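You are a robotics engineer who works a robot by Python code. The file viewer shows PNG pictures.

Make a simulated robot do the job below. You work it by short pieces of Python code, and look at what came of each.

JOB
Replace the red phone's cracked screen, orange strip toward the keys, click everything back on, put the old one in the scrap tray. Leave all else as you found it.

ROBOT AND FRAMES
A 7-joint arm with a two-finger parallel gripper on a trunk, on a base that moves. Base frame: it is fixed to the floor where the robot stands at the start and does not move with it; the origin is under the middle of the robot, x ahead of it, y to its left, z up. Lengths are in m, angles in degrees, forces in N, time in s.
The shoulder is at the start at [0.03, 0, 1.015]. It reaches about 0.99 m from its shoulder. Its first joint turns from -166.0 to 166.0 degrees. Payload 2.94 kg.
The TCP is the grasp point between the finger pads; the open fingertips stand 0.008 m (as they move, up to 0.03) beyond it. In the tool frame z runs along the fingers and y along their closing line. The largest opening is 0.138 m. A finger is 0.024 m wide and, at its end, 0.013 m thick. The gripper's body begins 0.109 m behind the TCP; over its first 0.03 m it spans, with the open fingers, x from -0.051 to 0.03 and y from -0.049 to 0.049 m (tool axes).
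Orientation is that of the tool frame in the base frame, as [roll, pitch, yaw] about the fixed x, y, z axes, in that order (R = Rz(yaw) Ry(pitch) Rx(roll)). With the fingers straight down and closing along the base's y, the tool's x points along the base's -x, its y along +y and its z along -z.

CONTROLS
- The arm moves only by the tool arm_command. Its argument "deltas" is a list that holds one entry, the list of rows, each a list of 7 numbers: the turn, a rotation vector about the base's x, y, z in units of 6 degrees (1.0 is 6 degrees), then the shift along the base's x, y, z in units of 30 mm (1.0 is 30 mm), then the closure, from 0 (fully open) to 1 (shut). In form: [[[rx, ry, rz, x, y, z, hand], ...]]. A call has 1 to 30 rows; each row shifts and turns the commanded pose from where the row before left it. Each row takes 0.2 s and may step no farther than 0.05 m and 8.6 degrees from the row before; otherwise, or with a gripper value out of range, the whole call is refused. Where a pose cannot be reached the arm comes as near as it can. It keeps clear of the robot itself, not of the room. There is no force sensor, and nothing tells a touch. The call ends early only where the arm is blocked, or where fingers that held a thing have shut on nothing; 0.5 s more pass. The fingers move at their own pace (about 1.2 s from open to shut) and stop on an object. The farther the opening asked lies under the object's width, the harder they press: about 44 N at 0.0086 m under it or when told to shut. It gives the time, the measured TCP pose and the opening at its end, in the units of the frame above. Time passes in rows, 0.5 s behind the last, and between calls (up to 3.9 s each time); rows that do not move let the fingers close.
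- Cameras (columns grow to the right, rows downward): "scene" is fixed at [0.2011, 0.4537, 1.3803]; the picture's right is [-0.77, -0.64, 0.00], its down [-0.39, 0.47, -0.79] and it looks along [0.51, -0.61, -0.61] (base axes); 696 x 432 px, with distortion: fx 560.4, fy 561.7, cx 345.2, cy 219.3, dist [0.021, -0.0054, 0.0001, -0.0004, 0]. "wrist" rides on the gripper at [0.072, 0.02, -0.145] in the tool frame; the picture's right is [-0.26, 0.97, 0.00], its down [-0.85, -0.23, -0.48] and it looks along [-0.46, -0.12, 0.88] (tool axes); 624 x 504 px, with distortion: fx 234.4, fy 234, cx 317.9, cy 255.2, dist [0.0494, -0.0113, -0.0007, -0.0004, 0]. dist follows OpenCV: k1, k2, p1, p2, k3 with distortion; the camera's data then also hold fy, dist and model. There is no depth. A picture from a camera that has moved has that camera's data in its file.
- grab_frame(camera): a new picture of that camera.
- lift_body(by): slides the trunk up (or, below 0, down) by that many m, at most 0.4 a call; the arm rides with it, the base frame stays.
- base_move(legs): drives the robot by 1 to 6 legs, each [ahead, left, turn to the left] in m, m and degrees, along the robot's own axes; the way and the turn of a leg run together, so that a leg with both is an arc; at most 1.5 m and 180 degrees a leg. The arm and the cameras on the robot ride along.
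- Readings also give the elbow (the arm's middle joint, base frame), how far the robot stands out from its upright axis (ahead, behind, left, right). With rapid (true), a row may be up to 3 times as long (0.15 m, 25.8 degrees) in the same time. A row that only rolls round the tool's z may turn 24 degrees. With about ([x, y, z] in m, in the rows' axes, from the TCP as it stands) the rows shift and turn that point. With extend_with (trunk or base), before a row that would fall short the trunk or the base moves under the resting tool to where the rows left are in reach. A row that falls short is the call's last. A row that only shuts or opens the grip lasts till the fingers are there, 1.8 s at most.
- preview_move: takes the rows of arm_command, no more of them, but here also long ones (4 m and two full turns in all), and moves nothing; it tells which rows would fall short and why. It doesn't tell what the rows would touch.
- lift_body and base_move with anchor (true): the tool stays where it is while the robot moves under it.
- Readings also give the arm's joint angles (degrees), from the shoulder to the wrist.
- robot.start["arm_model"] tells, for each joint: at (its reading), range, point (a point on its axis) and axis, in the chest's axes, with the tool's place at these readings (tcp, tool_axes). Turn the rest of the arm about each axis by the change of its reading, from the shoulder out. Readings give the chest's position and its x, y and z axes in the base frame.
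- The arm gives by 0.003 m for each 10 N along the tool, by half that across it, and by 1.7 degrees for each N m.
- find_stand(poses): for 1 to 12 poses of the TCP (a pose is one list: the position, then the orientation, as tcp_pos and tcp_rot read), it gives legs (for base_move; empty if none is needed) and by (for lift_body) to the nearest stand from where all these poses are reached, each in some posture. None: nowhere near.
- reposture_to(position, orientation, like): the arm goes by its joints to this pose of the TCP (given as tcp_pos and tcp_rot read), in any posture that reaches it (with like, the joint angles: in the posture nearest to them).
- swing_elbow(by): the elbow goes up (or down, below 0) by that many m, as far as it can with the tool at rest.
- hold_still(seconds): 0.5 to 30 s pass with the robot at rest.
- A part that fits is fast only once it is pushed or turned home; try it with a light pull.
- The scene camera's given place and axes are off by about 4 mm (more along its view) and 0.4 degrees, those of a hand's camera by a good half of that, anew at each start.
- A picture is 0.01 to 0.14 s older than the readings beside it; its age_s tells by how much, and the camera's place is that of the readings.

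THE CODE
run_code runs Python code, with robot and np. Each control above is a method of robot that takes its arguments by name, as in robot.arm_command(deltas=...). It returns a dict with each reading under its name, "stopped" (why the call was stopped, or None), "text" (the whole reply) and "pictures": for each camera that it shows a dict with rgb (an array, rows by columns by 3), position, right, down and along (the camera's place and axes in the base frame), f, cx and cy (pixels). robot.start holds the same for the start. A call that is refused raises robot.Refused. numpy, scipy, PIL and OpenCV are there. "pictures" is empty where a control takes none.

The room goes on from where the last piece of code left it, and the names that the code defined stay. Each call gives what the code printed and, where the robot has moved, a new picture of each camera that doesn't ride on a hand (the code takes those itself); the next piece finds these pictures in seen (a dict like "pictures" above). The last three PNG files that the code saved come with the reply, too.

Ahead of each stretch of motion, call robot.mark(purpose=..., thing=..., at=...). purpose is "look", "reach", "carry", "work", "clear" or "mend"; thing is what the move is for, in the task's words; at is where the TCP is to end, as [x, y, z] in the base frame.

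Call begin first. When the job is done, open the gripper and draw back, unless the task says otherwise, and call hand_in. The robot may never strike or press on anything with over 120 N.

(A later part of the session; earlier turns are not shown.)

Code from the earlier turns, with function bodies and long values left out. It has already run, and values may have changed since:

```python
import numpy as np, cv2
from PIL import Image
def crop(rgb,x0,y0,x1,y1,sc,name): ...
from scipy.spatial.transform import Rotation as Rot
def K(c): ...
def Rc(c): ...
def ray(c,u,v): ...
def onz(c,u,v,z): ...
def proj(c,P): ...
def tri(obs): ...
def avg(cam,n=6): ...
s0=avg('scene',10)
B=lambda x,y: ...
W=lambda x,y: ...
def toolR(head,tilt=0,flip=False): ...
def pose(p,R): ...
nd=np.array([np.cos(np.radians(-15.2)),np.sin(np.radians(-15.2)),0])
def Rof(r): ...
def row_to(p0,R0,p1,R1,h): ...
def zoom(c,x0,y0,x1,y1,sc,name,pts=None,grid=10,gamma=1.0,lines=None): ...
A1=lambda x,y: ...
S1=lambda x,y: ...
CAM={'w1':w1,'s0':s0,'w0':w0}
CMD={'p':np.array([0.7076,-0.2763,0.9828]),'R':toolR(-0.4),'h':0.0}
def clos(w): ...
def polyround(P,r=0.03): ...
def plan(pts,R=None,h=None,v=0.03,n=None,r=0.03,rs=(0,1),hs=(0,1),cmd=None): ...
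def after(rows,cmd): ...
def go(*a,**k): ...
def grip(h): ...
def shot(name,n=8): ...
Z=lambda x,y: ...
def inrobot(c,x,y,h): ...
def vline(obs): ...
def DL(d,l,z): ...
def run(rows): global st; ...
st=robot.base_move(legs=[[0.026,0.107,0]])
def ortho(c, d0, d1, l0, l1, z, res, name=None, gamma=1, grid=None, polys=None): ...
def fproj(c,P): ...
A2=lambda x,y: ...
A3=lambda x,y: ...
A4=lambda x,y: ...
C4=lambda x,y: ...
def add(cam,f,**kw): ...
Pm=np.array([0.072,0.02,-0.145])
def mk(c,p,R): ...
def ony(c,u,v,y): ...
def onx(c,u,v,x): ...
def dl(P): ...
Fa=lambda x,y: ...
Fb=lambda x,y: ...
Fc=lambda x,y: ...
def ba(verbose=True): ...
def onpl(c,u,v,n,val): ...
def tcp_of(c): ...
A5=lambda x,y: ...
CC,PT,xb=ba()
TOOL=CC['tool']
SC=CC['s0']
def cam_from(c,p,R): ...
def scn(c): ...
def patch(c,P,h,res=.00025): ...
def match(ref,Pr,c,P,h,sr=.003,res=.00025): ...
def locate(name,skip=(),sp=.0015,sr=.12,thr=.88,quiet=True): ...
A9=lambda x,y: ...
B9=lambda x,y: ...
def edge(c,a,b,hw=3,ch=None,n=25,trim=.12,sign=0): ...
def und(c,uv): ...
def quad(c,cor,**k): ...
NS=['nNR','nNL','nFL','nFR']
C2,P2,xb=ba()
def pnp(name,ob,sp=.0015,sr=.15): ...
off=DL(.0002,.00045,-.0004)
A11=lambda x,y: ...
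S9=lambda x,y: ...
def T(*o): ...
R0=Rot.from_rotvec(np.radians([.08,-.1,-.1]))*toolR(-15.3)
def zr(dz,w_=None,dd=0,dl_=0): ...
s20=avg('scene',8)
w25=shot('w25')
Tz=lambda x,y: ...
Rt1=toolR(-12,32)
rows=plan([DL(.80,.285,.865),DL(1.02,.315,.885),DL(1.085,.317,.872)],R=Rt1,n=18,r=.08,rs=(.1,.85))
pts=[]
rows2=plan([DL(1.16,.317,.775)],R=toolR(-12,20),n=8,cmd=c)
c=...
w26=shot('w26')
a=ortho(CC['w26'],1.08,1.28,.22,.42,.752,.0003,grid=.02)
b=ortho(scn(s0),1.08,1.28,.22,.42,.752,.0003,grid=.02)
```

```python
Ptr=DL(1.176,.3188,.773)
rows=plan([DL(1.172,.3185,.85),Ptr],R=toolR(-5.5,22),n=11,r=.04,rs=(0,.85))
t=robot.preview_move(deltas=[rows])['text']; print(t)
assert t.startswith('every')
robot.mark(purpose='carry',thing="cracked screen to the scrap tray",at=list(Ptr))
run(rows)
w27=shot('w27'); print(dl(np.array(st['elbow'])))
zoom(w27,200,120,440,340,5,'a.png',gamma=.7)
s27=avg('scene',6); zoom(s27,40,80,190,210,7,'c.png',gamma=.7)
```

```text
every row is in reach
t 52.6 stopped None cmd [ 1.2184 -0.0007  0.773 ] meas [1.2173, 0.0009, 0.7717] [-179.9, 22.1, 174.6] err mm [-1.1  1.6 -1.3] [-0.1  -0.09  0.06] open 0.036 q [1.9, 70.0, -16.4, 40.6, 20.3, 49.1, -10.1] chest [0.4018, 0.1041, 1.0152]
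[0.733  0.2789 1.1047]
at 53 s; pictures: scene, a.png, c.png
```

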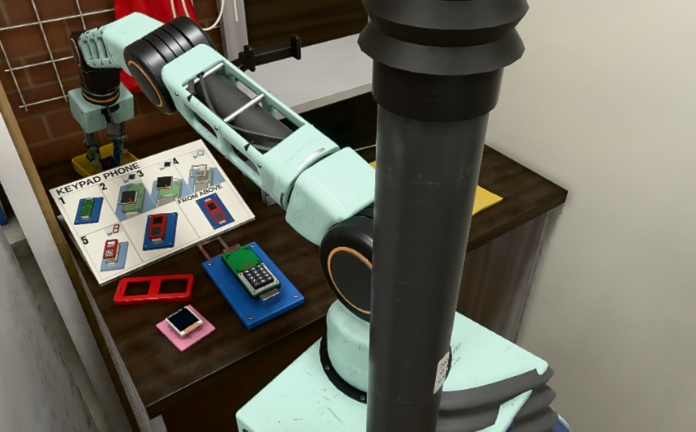

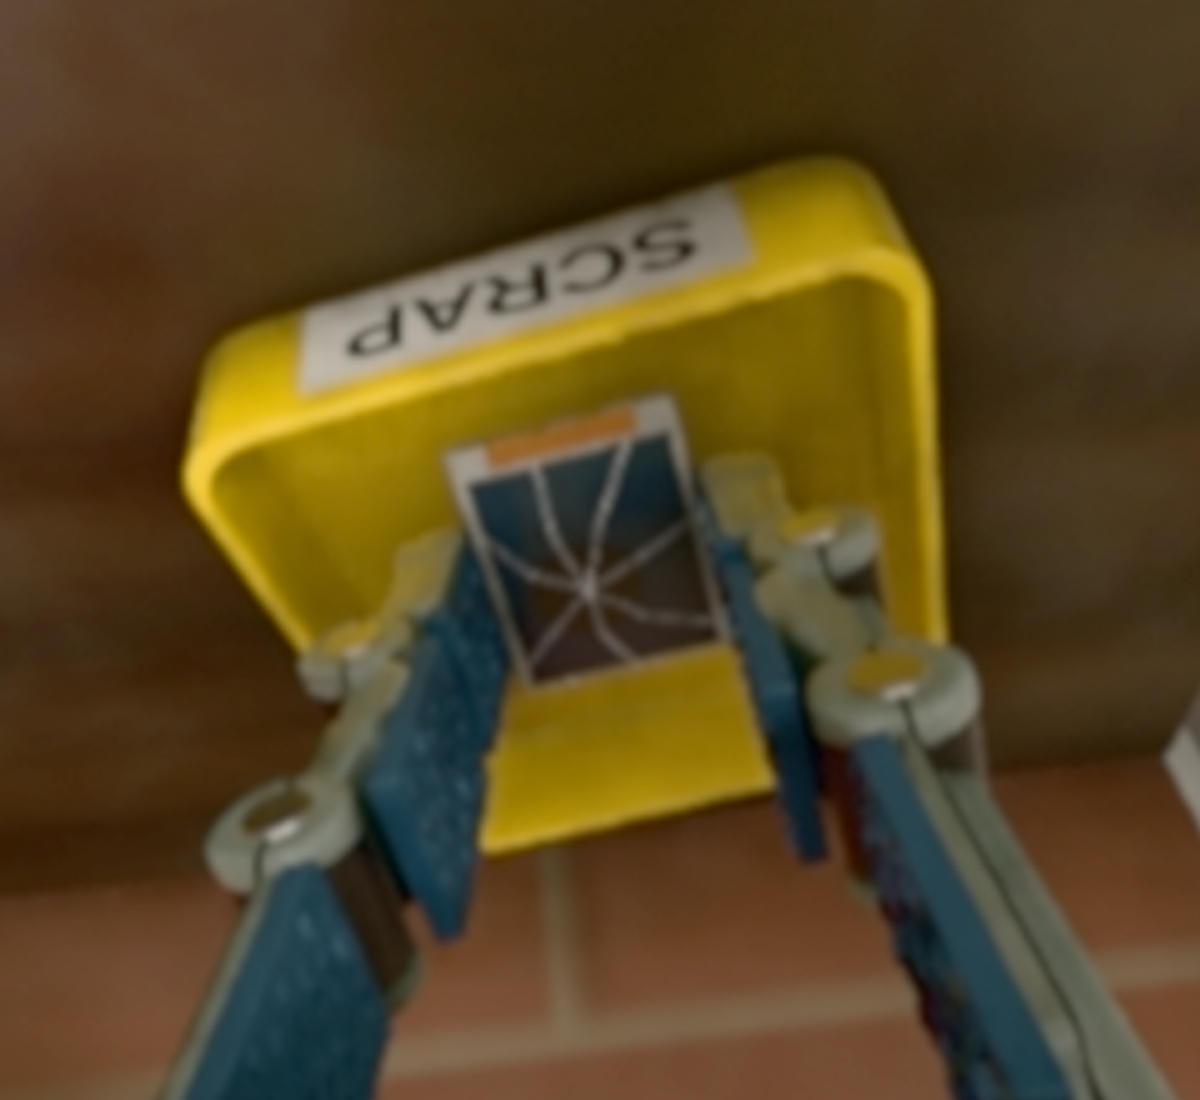

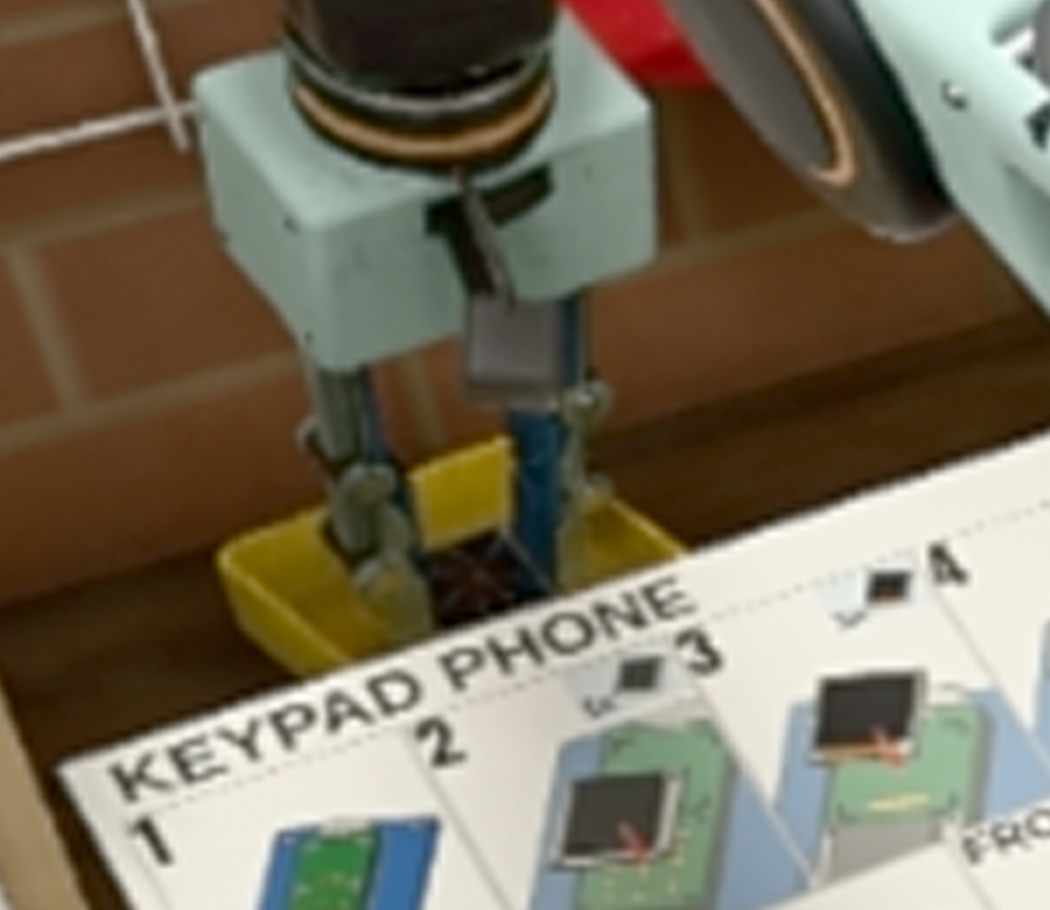

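```python
robot.mark(purpose='clear',thing="cracked screen in the scrap tray",at=list(DL(1.16,.32,.86)))
run([zr(0,.048)])
w28=shot('w28'); zoom(w28,200,120,440,340,4,'a.png',gamma=.7)
Rn=Rot.from_euler('z',10.7,degrees=True)*R0
Pn=DL(.6838,.3588,.7743)
way=[DL(1.168,.319,.865),DL(1.03,.325,.89),DL(.78,.352,.85),Pn+[0,0,.05],Pn+[0,0,.018]]
n=27
rows=plan(way,n=n,r=.05)
# orientation keyed to the place: lean a little more over the card, upright at the pad
c=dict(CMD); Rp=CMD['R']; out=[]
for i,r_ in enumerate(rows):
    c=after([r_],c); d=c['p']@nd
    tilt=np.interp(d,[.70,1.0,1.10,1.176],[0,28,28,22]); f=(i+1)/n
    Rk=Rot.from_rotvec((Rn*toolR(-5.5).inv()).as_rotvec()*f)*toolR(-5.5,tilt)
    out.append([float(v) for v in np.degrees((Rk*Rp.inv()).as_rotvec())/6]+r_[3:]); Rp=Rk
    if i%2==0: print(dl(c['p']),round(tilt),'wrist',dl(c['p']+Rk.apply([0,0,-.272])),np.linalg.norm(r_[3:6])*.03)
t=robot.preview_move(deltas=[out])['text']; print(t)
assert t.startswith('every')
robot.mark(purpose='reach',thing="new screen",at=list(Pn))
run(out)
w29=shot('w29'); locate('w29',quiet=False)
zoom(w29,235,130,405,300,6,'b.png',gamma=.8)
s29=avg('scene',6); zoom(s29,50,120,170,200,8,'c.png',gamma=.7)
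```

```text
t 53.1 stopped None cmd [ 1.2184 -0.0007  0.773 ] meas [1.2173, 0.0011, 0.7719] [180.0, 22.1, 174.6] err mm [-1.1  1.8 -1.1] [-0.01 -0.1   0.1 ] open 0.0481 q [1.9, 70.0, -16.4, 40.6, 20.3, 49.1, -10.2] chest [0.4017, 0.1041, 1.0152]
[1.1758 0.3188 0.7754] 22 wrist [1.0753 0.3016 1.0276] 0.0024012438924315978
[1.1742 0.3188 0.7934] 22 wrist [1.0732 0.3014 1.0454] 0.011155145677498516
[1.1709 0.3189 0.8267] 22 wrist [1.0688 0.3011 1.0782] 0.01844465195883616
[1.1465 0.3199 0.8638] 24 wrist [1.0361 0.3005 1.1116] 0.024039110260395843
[1.0936 0.3222 0.8785] 28 wrist [0.9678 0.3    1.1186] 0.028660585431683254
[1.0324 0.3256 0.8858] 28 wrist [0.9065 0.3032 1.1258] 0.031563007606629084
[0.9675 0.3318 0.88  ] 25 wrist [0.8543 0.3114 1.1265] 0.03303190391413846
[0.9024 0.3388 0.8696] 19 wrist [0.8156 0.323  1.1269] 0.033039900140165834
[0.8395 0.3456 0.8595] 13 wrist [0.779  0.3344 1.1245] 0.031580916509321405
[0.7818 0.3514 0.8491] 8 wrist [0.746  0.3446 1.1186] 0.028661647904937092
[0.7324 0.3554 0.8373] 3 wrist [0.7181 0.3524 1.1089] 0.024285259473854813
[0.6952 0.358  0.8231] 0 wrist [0.695  0.3575 1.0951] 0.018415287455748892
[0.6838 0.3588 0.8017] 0 wrist [0.6836 0.3583 1.0737] 0.011048686694022614
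[0.6838 0.3588 0.7923] 0 wrist [0.6835 0.3583 1.0643] 0.0024012438924315704
every row is in reach
t 58.8 stopped None cmd [0.754  0.167  0.7923] meas [0.7517, 0.1673, 0.7933] [180.0, 0.1, 175.2] err mm [-2.3  0.3  1. ] [-0.11 -0.02 -0.1 ] open 0.0481 q [-32.8, 16.1, -23.0, 136.0, 12.9, 29.6, 3.7] chest [0.4017, 0.1041, 1.0151]
w29 TCP [0.6824 0.3581 0.7926] -cmd [-1.4 -0.7  0.3] rot-cmd [-0.11  0.12 -0.08] n 17 rms px 0.54 ['scrNR', 'scrNL', 'plNR', 'plNL', 'blkR', 'blkL', 'pkNR', 'pkFR', 'pkNL', 'cardNR', 'plFR', 'k5', 'k#', 'k*', 'k<', 'k>', 'kpinL']
at 59 s; pictures: scene, a.png, b.png, c.png
```

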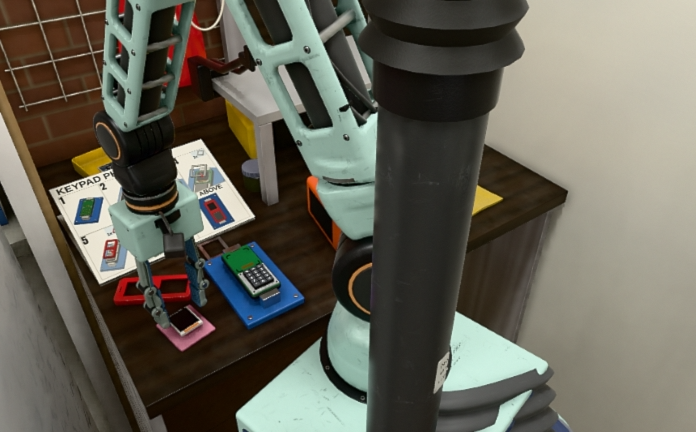

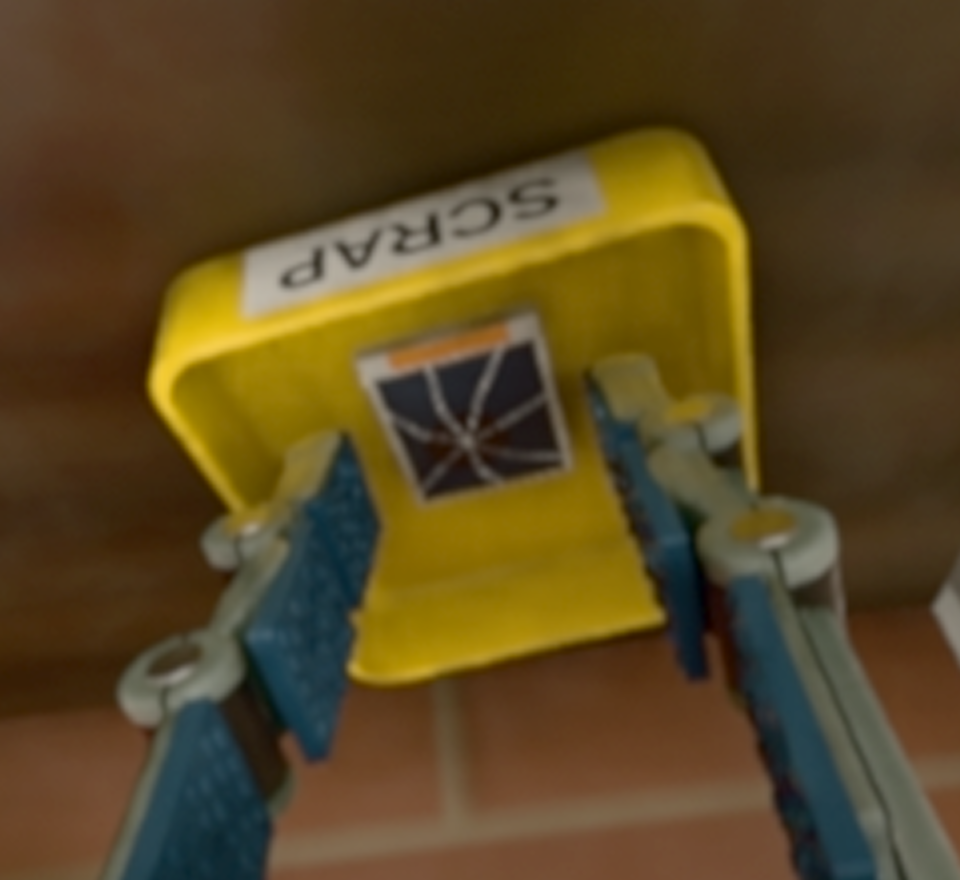

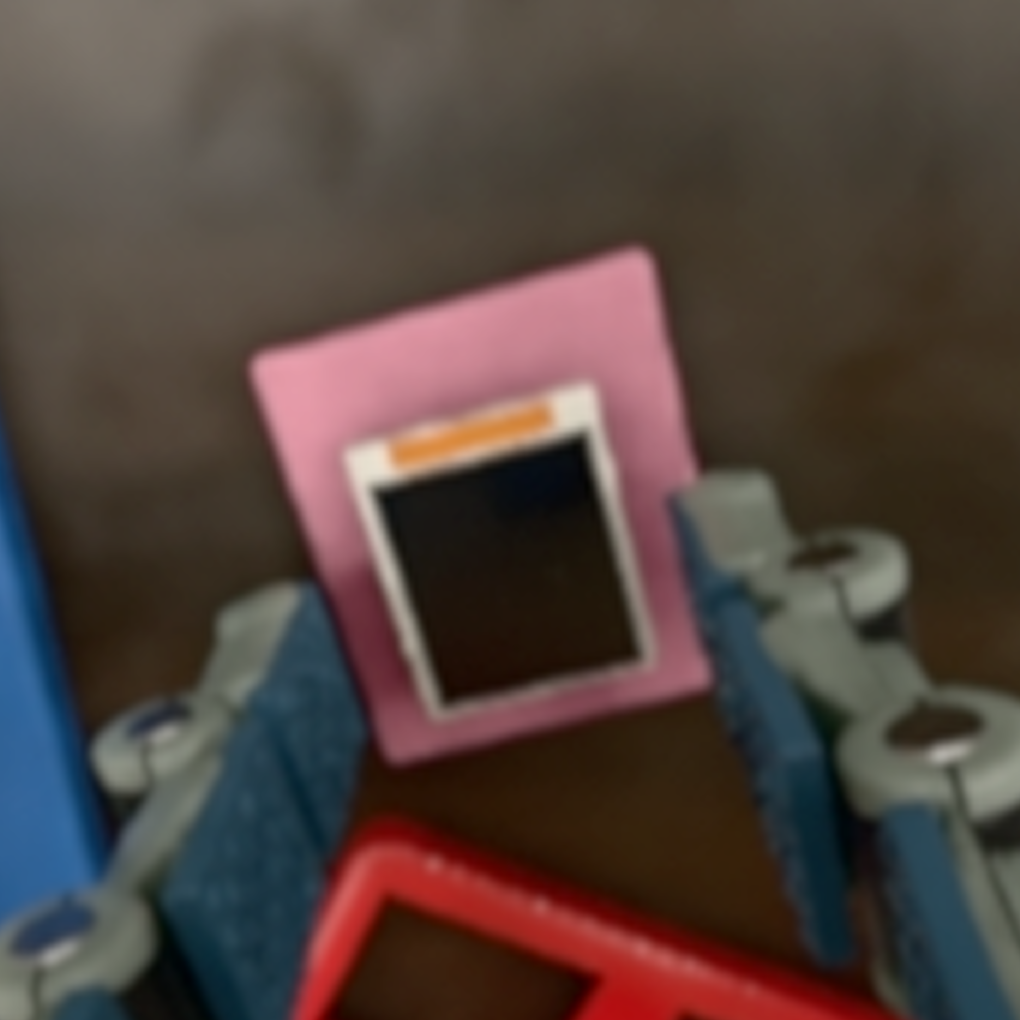

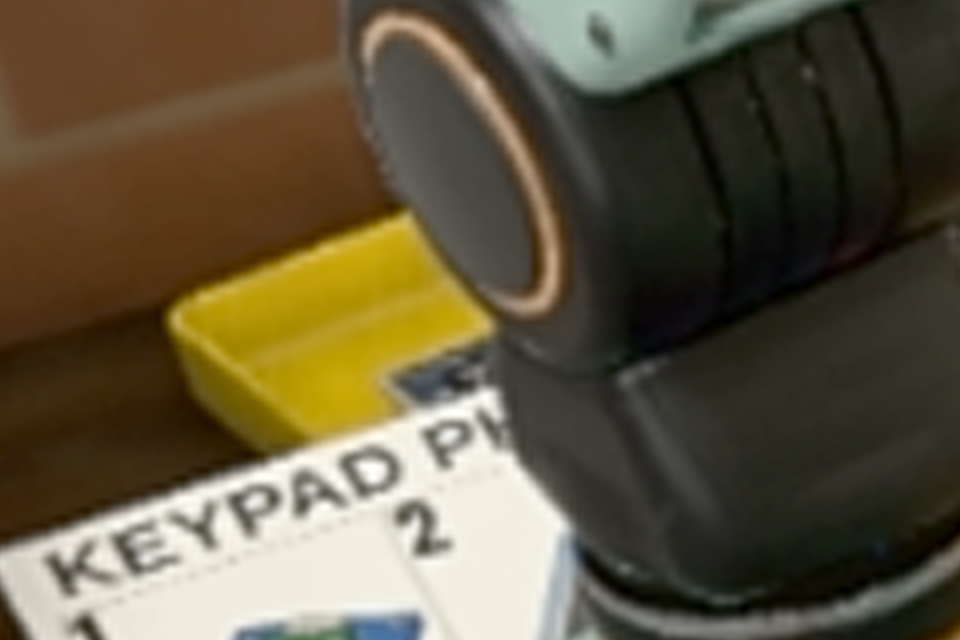

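```python
def tc(c): return mk(c,TOOL['position'],Rc(TOOL))
E8=lambda x,y:(255+x/8,160+y/8)
def scrq(c,inner,outer):
    t=tc(c); qi=np.array(inner,float);qo=np.array(outer,float)
    for i in range(2):
        qi=quad(t,qi,hw=1.8,sign=-1,ch=[.2,.8,0],trim=.06); qo=quad(t,qo,hw=1.8,sign=1,ch=[.2,.8,0],trim=.06)
    return qi,qo
def desc(c,q,z):
    P=np.array([onz(tc(c),*uv,z) for uv in q]); a=(P[0]+P[1]-P[2]-P[3])/2; b=(P[1]+P[2]-P[0]-P[3])/2
    return np.round(np.r_[P.mean(0)[:2]*1000,np.linalg.norm(a)*1000,np.linalg.norm(b)*1000,np.degrees(np.arctan2(a[1],a[0])),np.degrees(np.arctan2(-b[0],b[1]))],2)
qi0,qo0=scrq(w25,[E8(*q) for q in[(313,458),(631,375),(706,698),(415,775)]],[E8(*q) for q in[(268,403),(638,300),(728,715),(402,793)]])
print('old',desc(w25,qi0,.0294),desc(w25,qo0,.0294))
for k in('w24','w26','w27','w23'):
    a,b=scrq(CAM[k],qi0,qo0); print(k,desc(CAM[k],a,.0294),desc(CAM[k],b,.0294))
G=lambda x,y:(235+x/6,130+y/6)
qi,qo=scrq(w29,[G(*q) for q in[(373,490),(588,433),(643,657),(445,708)]],[G(*q) for q in[(343,451),(594,382),(659,666),(435,723)]])
for z in(.047,.048,.049): print('new',z,desc(w29,qi,z),desc(w29,qo,z))
for k in('w6','w8','w11','w22'):
    q=quad(CC[k],fproj(CC[k],np.array([P2[n]-off for n in NS])),hw=2.5,sign=-1)
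    print(k,[dl(tri([(CC[k],*q[i]),(CC['w29'],*qi[i])])[0]) for i in range(4)])
```

```text
old [-0.68 -0.42 36.7  32.06 -0.13  0.04] [ 1.53 -0.46 46.18 36.41  0.29 -0.22]
w24 [-0.65 -0.41 36.58 32.05 -0.17 -0.01] [ 1.22 -0.48 45.35 36.38  0.04 -0.27]
code27:15: RuntimeWarning: invalid value encountered in scalar divide
  out.append(a+(b-a)*f+nn*(s_@wt/wt.sum()))
code27:24: RuntimeWarning: invalid value encountered in divide
  h=np.cross(Ls[i-1],Ls[i]);h/=h[2]; out.append(fproj(c,c['position']+Rc(c)@h)[0])
w26 [-0.62 -0.36 36.55 32.18 -0.25  0.  ] [nan nan nan nan nan nan]
w27 [-0.85 -0.41 37.03 32.13 -0.1   0.08] [nan nan nan nan nan nan]
w23 [-0.67  0.21 36.55 32.04 -0.03 -0.02] [ 1.17  0.18 45.36 36.78 -0.01 -0.05]
new 0.047 [-1.73  0.09 35.95 31.35 -0.23  0.17] [ 0.26  0.02 45.26 36.52 -0.07 -0.37]
new 0.048 [-2.11 -0.   36.13 31.51 -0.23  0.17] [-0.11 -0.08 45.49 36.71 -0.07 -0.37]
new 0.049 [-2.49 -0.09 36.32 31.67 -0.23  0.17] [-0.48 -0.17 45.73 36.9  -0.07 -0.37]
w6 [array([0.6696, 0.3396, 0.7442]), array([0.6635, 0.3705, 0.7457]), array([0.6993, 0.3773, 0.7452]), array([0.7054, 0.3463, 0.7441])]
w8 [array([0.6696, 0.3396, 0.7444]), array([0.6636, 0.3706, 0.7456]), array([0.6994, 0.3773, 0.745 ]), array([0.7053, 0.3463, 0.7442])]
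w11 [array([0.6695, 0.3395, 0.7443]), array([0.6634, 0.3705, 0.746 ]), array([0.6995, 0.3774, 0.7449]), array([0.7056, 0.3463, 0.7439])]
w22 [array([0.6695, 0.3395, 0.7442]), array([0.6634, 0.3705, 0.746 ]), array([0.6995, 0.3774, 0.7449]), array([0.7056, 0.3463, 0.7438])]
at 59 s; pictures: none, as the robot has not moved
```

```python
Pn=DL(.6842,.3589,.7747)
robot.mark(purpose='reach',thing="new screen",at=list(Pn))
go([Pn],h=clos(.043),n=4)
w30=shot('w30'); locate('w30')
a,b=scrq(w30,qi0,qo0)
for z in(.0294,.0304): print(z,desc(w30,a,z),desc(w30,b,z))
zoom(w30,255,160,385,300,8,'a.png',gamma=.7)
s30=avg('scene',8); zoom(s30,145,280,225,350,15,'c.png',gamma=.7)
```

```text
t 59.9 stopped None cmd [0.7544 0.167  0.7747] meas [0.754, 0.1676, 0.7754] [180.0, 0.1, 175.2] err mm [-0.4  0.6  0.7] [-0.11 -0.02 -0.1 ] open 0.044 q [-31.1, 19.1, -21.2, 136.0, 15.4, 26.8, 1.5] chest [0.4018, 0.1041, 1.0151]
w30 TCP [0.6836 0.3595 0.775 ] -cmd [-0.6  0.6  0.3] rot-cmd [-0.19  0.19 -0.08] n 16 rms px 0.65 
0.0294 [ 0.   -0.96 36.01 31.4  -0.14  0.05] [ 1.17 -1.05 47.01 36.39  0.12  3.95]
0.0304 [-0.41 -1.06 36.21 31.57 -0.14  0.05] [ 0.77 -1.16 47.28 36.6   0.12  3.95]
at 60 s; pictures: scene, a.png, c.png
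```

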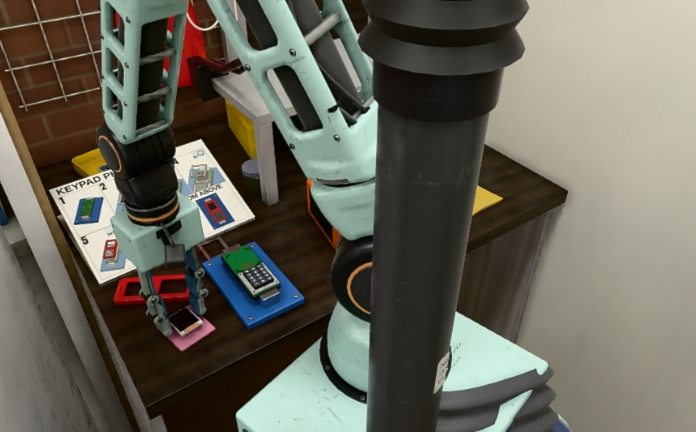

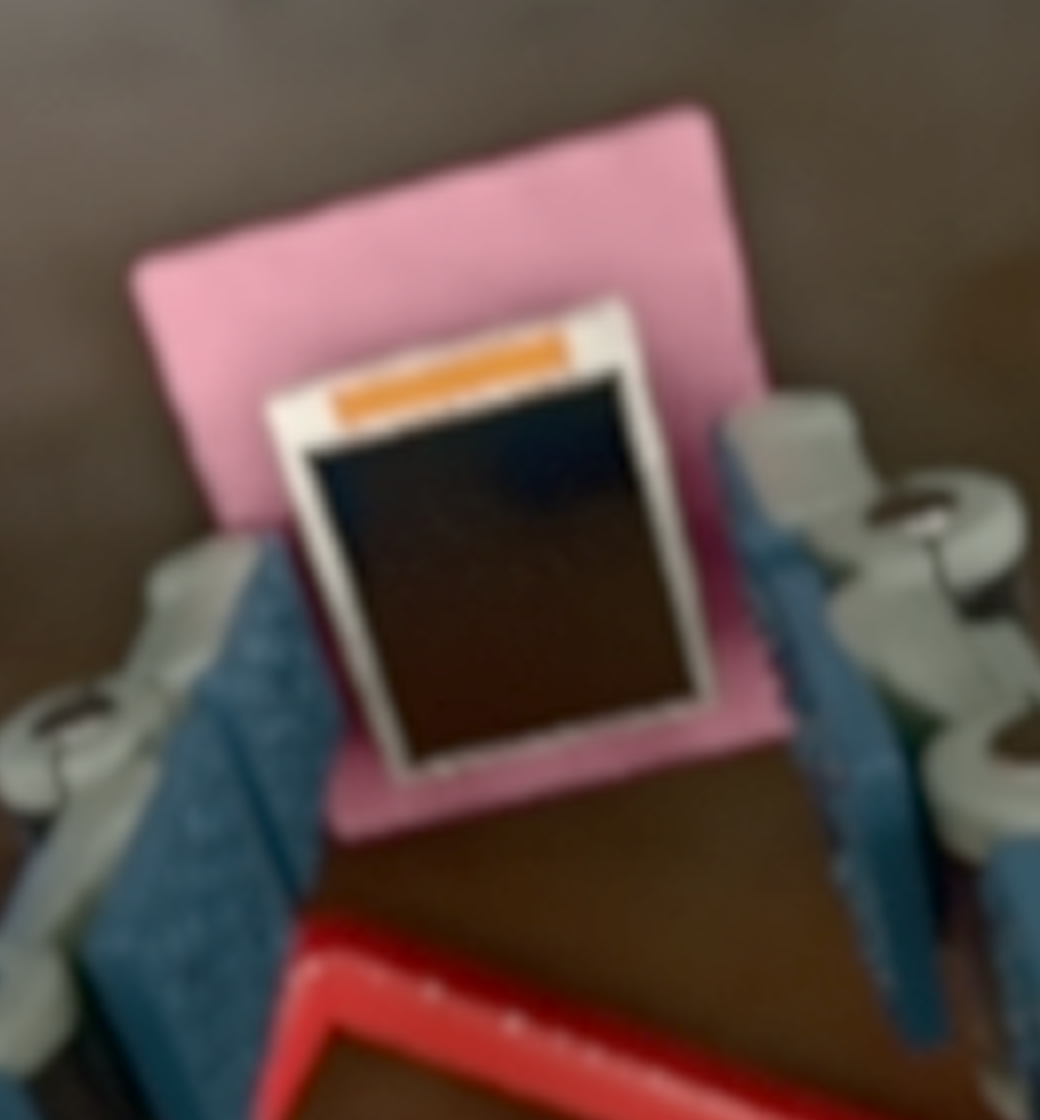

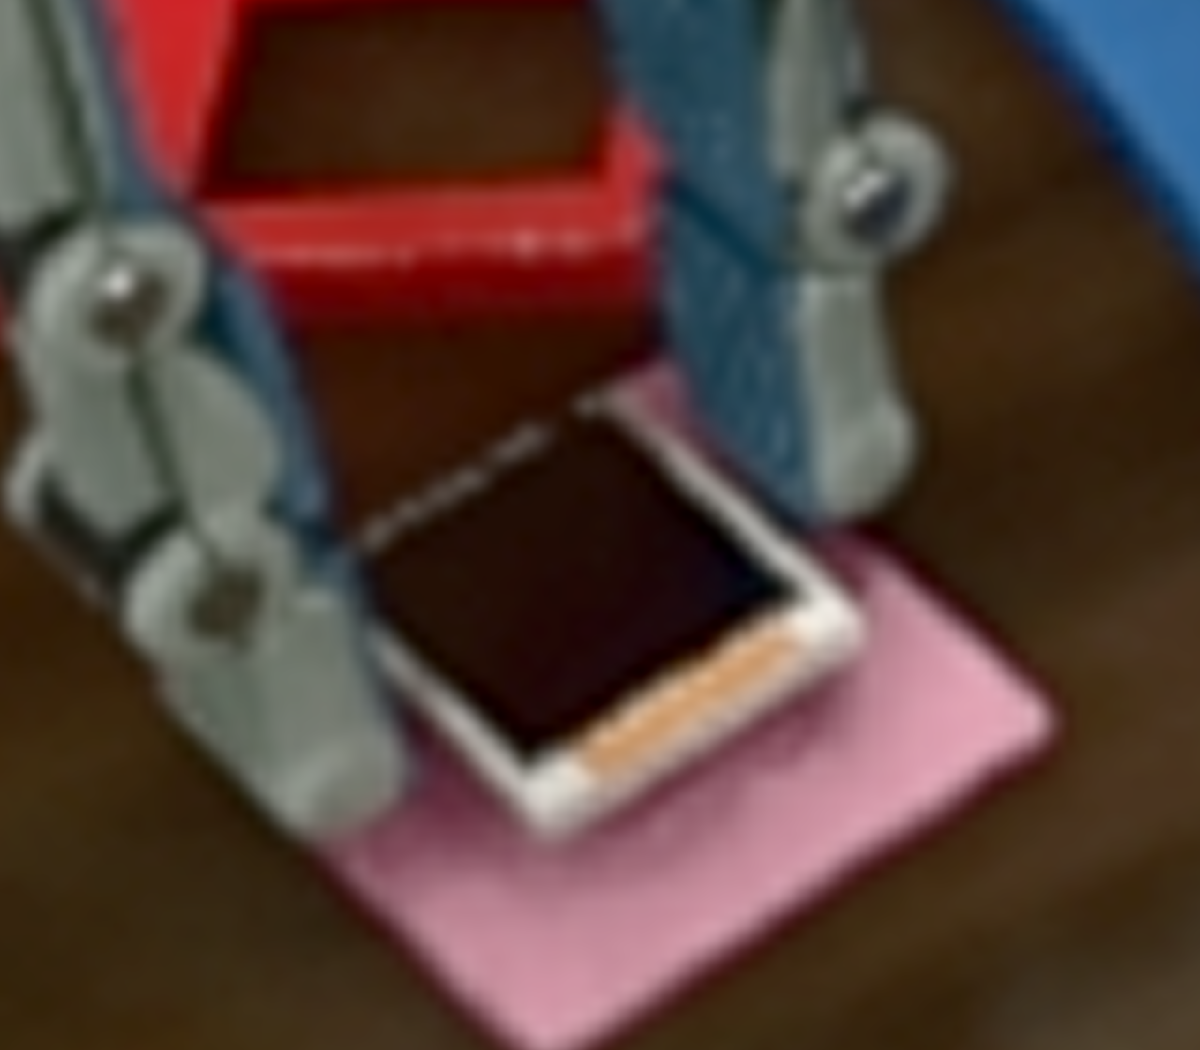

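```python
run([zr(-.0005,.040,0,-.0004),zr(0,.0315),zr(0,.0315)])
w31=shot('w31'); locate('w31')
a,b=scrq(w31,qi0,qo0); print(desc(w31,a,.0298),desc(w31,b,.0298))
assert .034<st['opening']<.038
robot.mark(purpose='carry',thing="new screen",at=list(DL(.735,.233,.796)))
go([CMD['p']+[0,0,.047],DL(.7345,.233,.822),DL(.7345,.233,.804)],R=R0,n=15,r=.025,rs=(.2,.85))
w32=shot('w32'); locate('w32')
a,b=scrq(w32,qi0,qo0); print(desc(w32,a,.0298),desc(w32,b,.0298))
zoom(w32,255,160,385,300,8,'a.png',gamma=.7)
s32=avg('scene',8); zoom(s32,212,228,292,298,15,'c.png',gamma=.7)
```

```text
t 61.1 stopped None cmd [0.7543 0.1666 0.7742] meas [0.7553, 0.1692, 0.7734] [180.0, 0.1, 175.2] err mm [ 1.   2.6 -0.8] [-0.11 -0.02 -0.1 ] open 0.0362 q [-30.9, 19.2, -21.0, 136.1, 15.6, 26.5, 1.3] chest [0.4017, 0.1041, 1.0151]
w31 TCP [0.6831 0.3591 0.7739] -cmd [-1.1  0.6 -0.3] rot-cmd [-0.17  0.21 -0.09] n 14 rms px 0.49 
[-1.17 -0.36 36.49 31.88  0.01 -0.03] [ 0.85 -0.43 45.95 36.39  0.12 -0.22]
t 64.6 stopped None cmd [0.7699 0.0323 0.804 ] meas [0.7697, 0.0334, 0.8028] [-179.8, 0.0, 164.9] err mm [-0.2  1.1 -1.2] [-0.27  0.15  0.3 ] open 0.0362 q [-15.2, 17.4, -29.0, 132.3, 15.0, 33.3, -10.6] chest [0.4017, 0.1041, 1.0151]
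w32 TCP [0.7331 0.2334 0.804 ] -cmd [-1.4  0.4  0. ] rot-cmd [-0.11  0.26  0.25] n 17 rms px 0.15 
[-1.06 -0.36 36.27 31.77  0.01 -0.11] [ 1.14 -0.46 45.78 36.47  0.04 -0.43]
at 65 s; pictures: scene, a.png, c.png
```

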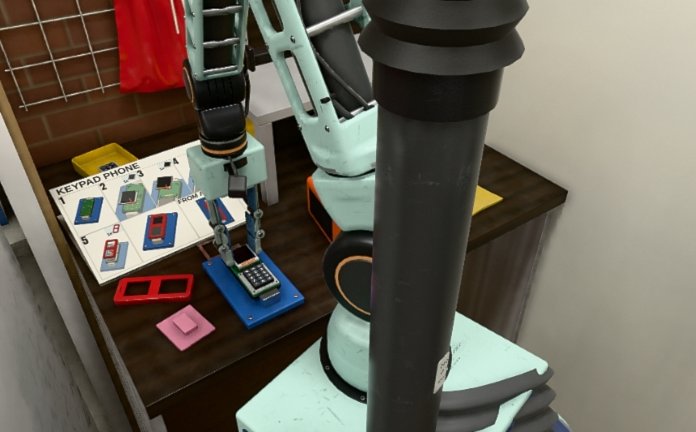

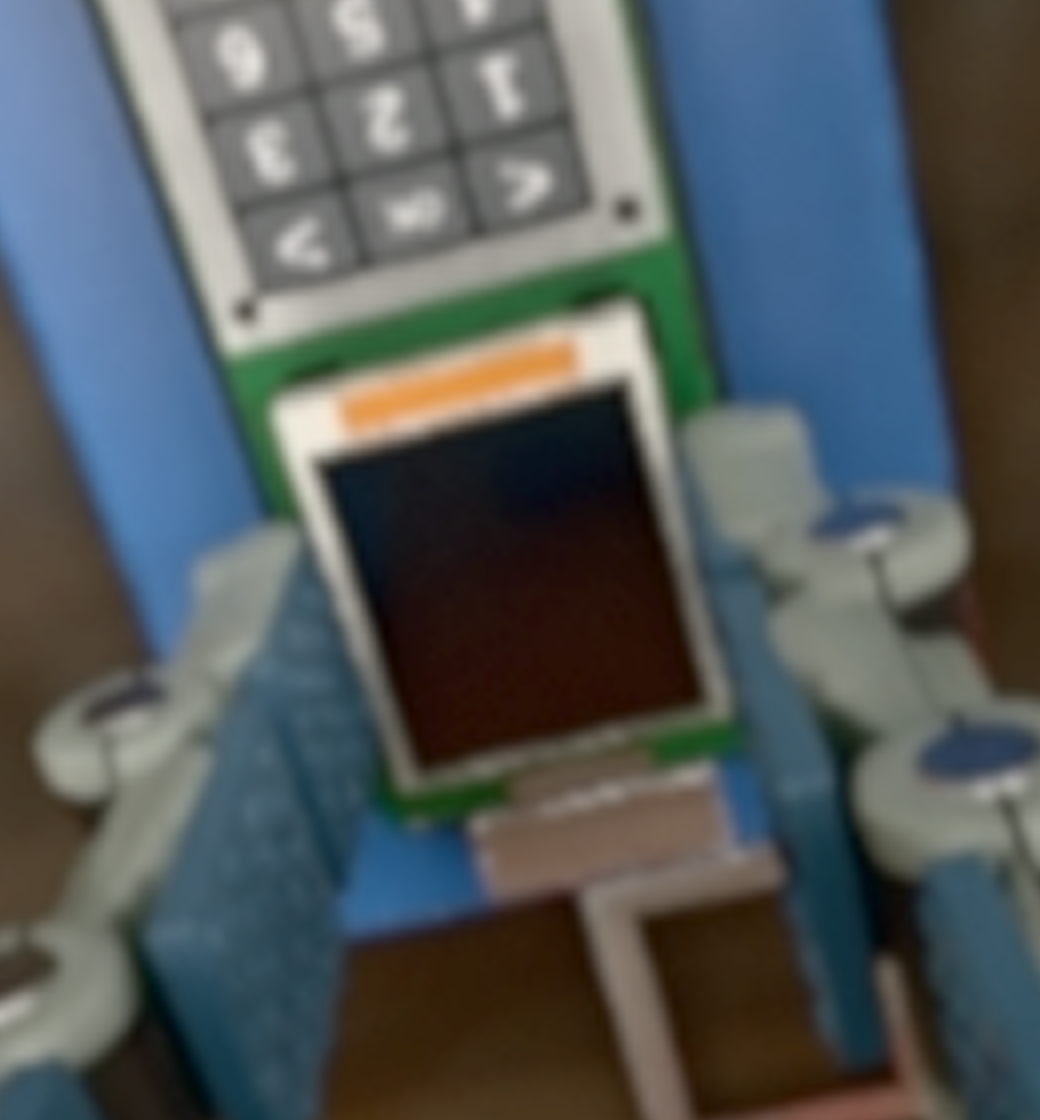

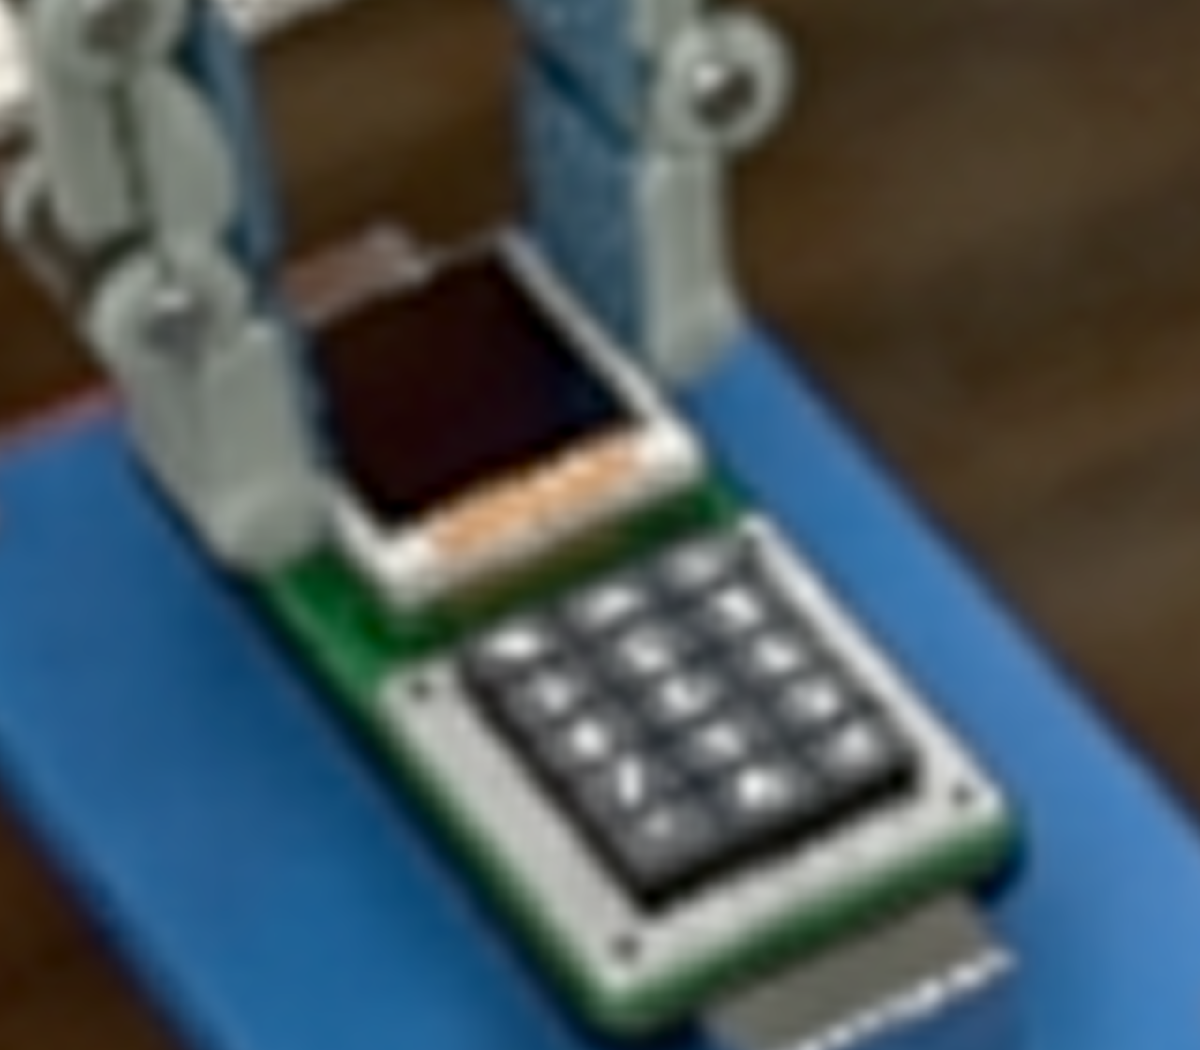

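```python
def tip(k,z=.03):
    c=CC[k]; return np.round(dl(c['p']+c['R'].apply([0,0,z]))*1000,1),round(float(np.degrees((c['R']*R0.inv()).as_rotvec())[2]),2)
for k in('w23','w24','w32'): print(k,tip(k))
Rs=Rot.from_euler('z',-.15,degrees=True)*R0
go([DL(.7356,.2328,.7995)],R=Rs,n=3)
w33=shot('w33'); locate('w33'); print(tip('w33'))
ims=[ortho(CC[k],.695,.77,.205,.26,.7640,.00012,grid=.01,gamma=.7) for k in('w25','w23','w33')]
Image.fromarray(np.hstack(ims)).save('a.png')
```

```text
w23 (array([735.1, 232.6, 765.9]), 0.03)
w24 (array([735.2, 232.9, 766. ]), -0.1)
w32 (array([733.1, 233.3, 774. ]), 0.25)
t 65.3 stopped None cmd [0.7709 0.0318 0.7995] meas [0.7712, 0.0324, 0.7997] [-179.8, 0.0, 164.9] err mm [0.3 0.6 0.2] [-0.27  0.15  0.45] open 0.0362 q [-14.6, 18.2, -28.5, 132.0, 15.7, 32.8, -11.2] chest [0.4018, 0.1041, 1.0151]
w33 TCP [0.7353 0.2328 0.7995] -cmd [-0.3  0.  -0. ] rot-cmd [-0.14  0.24  0.38] n 17 rms px 0.25 
(array([735.2, 232.8, 769.5]), 0.23)
at 65 s; pictures: scene, a.png
```

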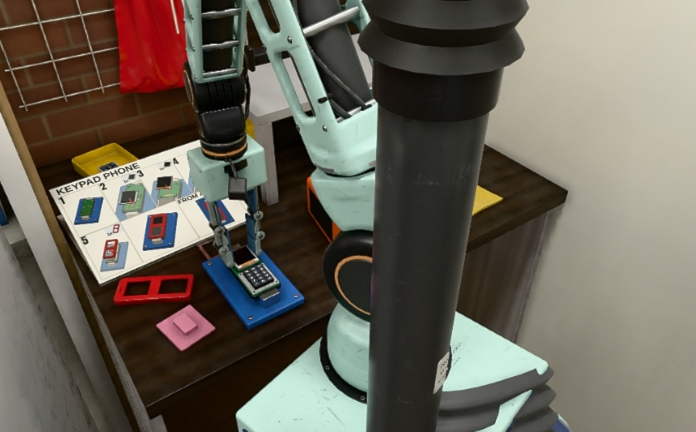

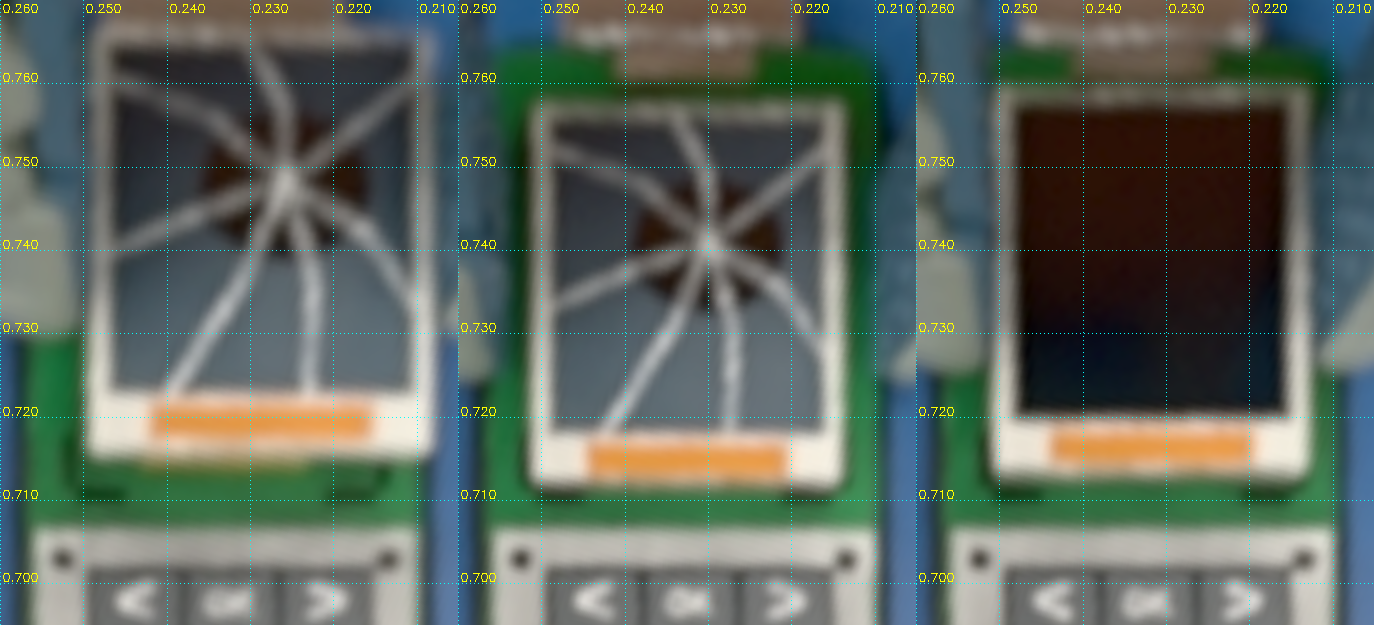

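```python
robot.mark(purpose='work',thing="new screen (seat it)",at=list(DL(.735,.2331,.796)))
r1=zr(-.0012,None,-.0003,.0003); r1[2]=-.15/6
run([r1,zr(-.0012),zr(-.0012),zr(-.0012),zr(-.001)])
w34=shot('w34'); locate('w34'); print(tip('w34'))
a,b=scrq(w34,qi0,qo0); print(desc(w34,a,.0298),desc(w34,b,.0298))
ims=[ortho(CC[k],.695,.77,.205,.26,.7666,.00012,grid=.01,gamma=.7) for k in('w24','w23','w34')]
Image.fromarray(np.hstack(ims)).save('a.png')
s34=avg('scene',8); zoom(s34,212,235,292,305,15,'c.png',gamma=.7)
```

```text
t 66.6 stopped None cmd [0.7707 0.0322 0.7937] meas [0.7694, 0.0325, 0.7961] [179.7, 0.0, 164.4] err mm [-1.3  0.3  2.4] [0.21 0.02 0.1 ] open 0.0362 q [-13.8, 18.6, -27.9, 132.3, 16.8, 32.2, -12.1] chest [0.4012, 0.1042, 1.0153]
w34 TCP [0.7349 0.233  0.7967] -cmd [-0.4 -0.1  3. ] rot-cmd [0.04 0.16 0.08] n 17 rms px 0.21 
(array([734.9, 233. , 766.7]), -0.22)
[-1.09 -0.37 36.3  31.76  0.03 -0.21] [ 0.82 -0.45 45.4  36.46  0.12 -0.23]
at 67 s; pictures: scene, a.png, c.png
```

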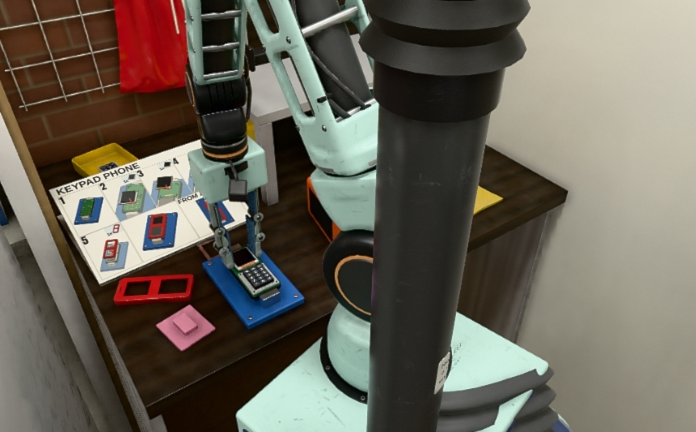

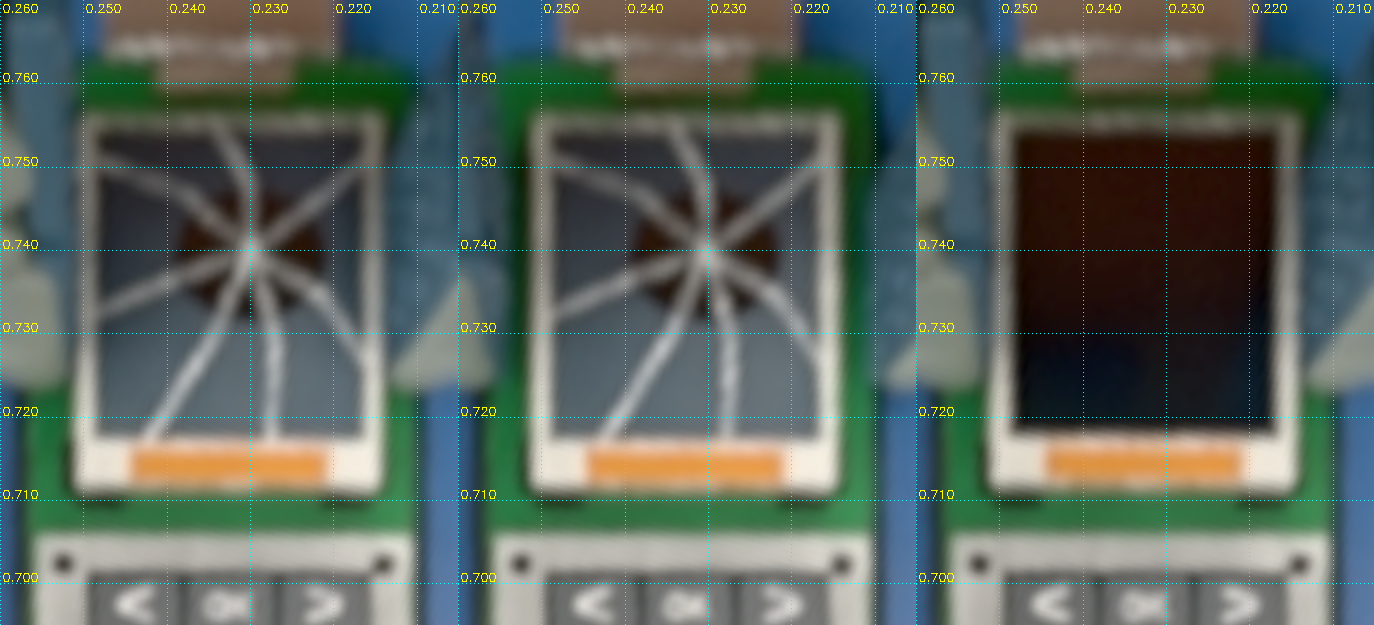

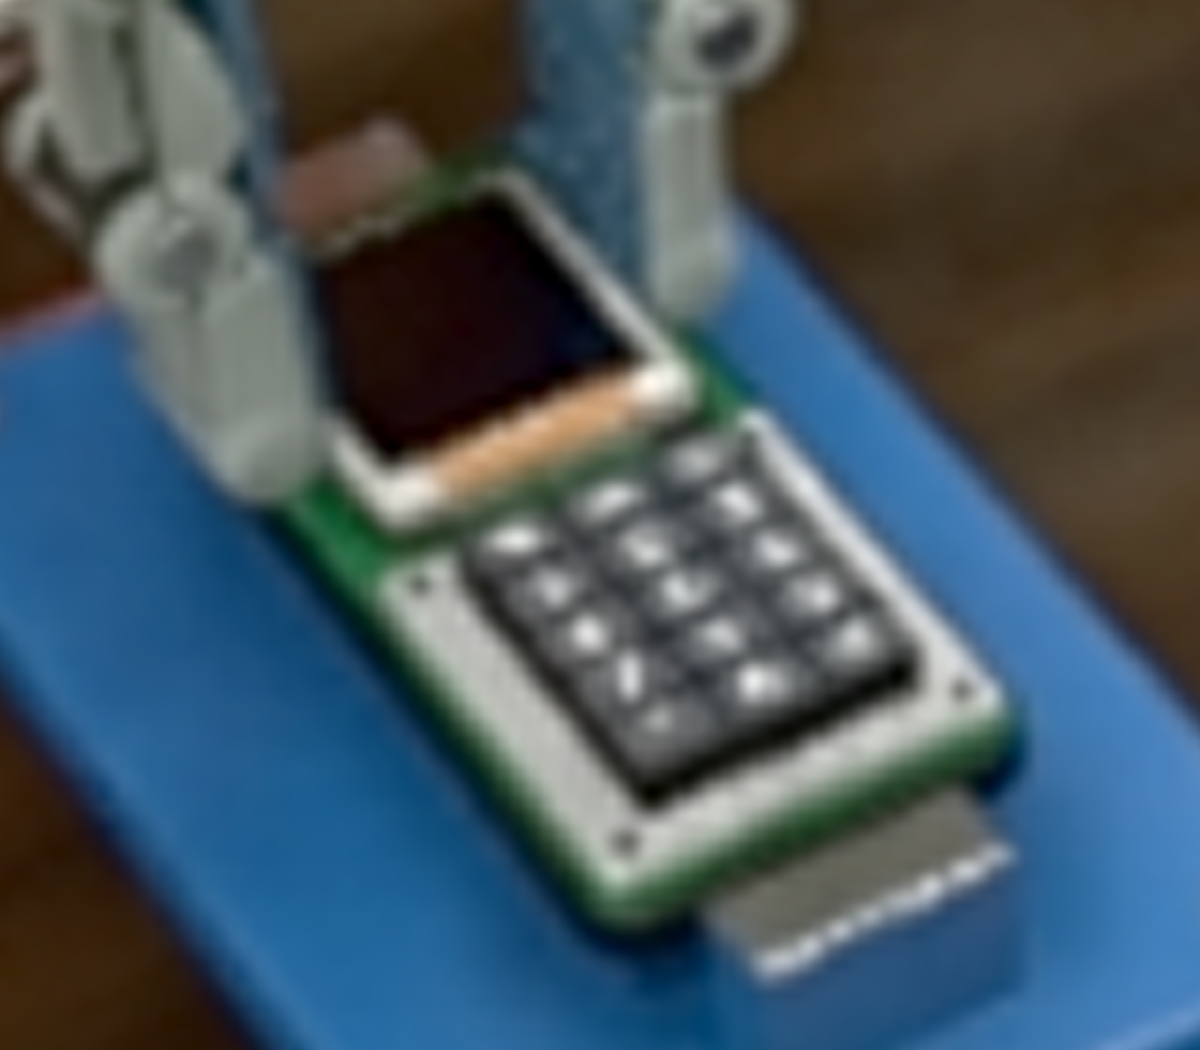

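```python
robot.mark(purpose='work',thing="new screen (press it home)",at=list(DL(.735,.2331,.796)))
run([zr(-.0015),zr(-.0015),zr(0)])
w35=shot('w35'); locate('w35'); print(tip('w35'))
a,b=scrq(w35,qi0,qo0); print(desc(w35,a,.0298),desc(w35,b,.0298))
s35=avg('scene',8)
a=np.hstack([s_['rgb'][240:280,225:265] for s_ in (s20,s34,s35)]); crop(a,0,0,120,40,12,'a.png')
```

```text
t 67.3 stopped None cmd [0.7707 0.0322 0.7907] meas [0.7694, 0.0326, 0.796] [179.7, 0.0, 164.4] err mm [-1.3  0.4  5.3] [0.21 0.02 0.1 ] open 0.0362 q [-13.8, 18.7, -27.9, 132.2, 16.8, 32.2, -12.0] chest [0.4009, 0.1045, 1.0159]
w35 TCP [0.7349 0.2329 0.7965] -cmd [-0.4 -0.2  5.8] rot-cmd [0.16 0.08 0.05] n 17 rms px 0.22 
(array([734.9, 233. , 766.5]), -0.25)
[-1.09 -0.36 36.31 31.76 -0.01 -0.19] [ 0.8  -0.46 45.41 36.47  0.13 -0.26]
at 67 s; pictures: scene, a.png
```

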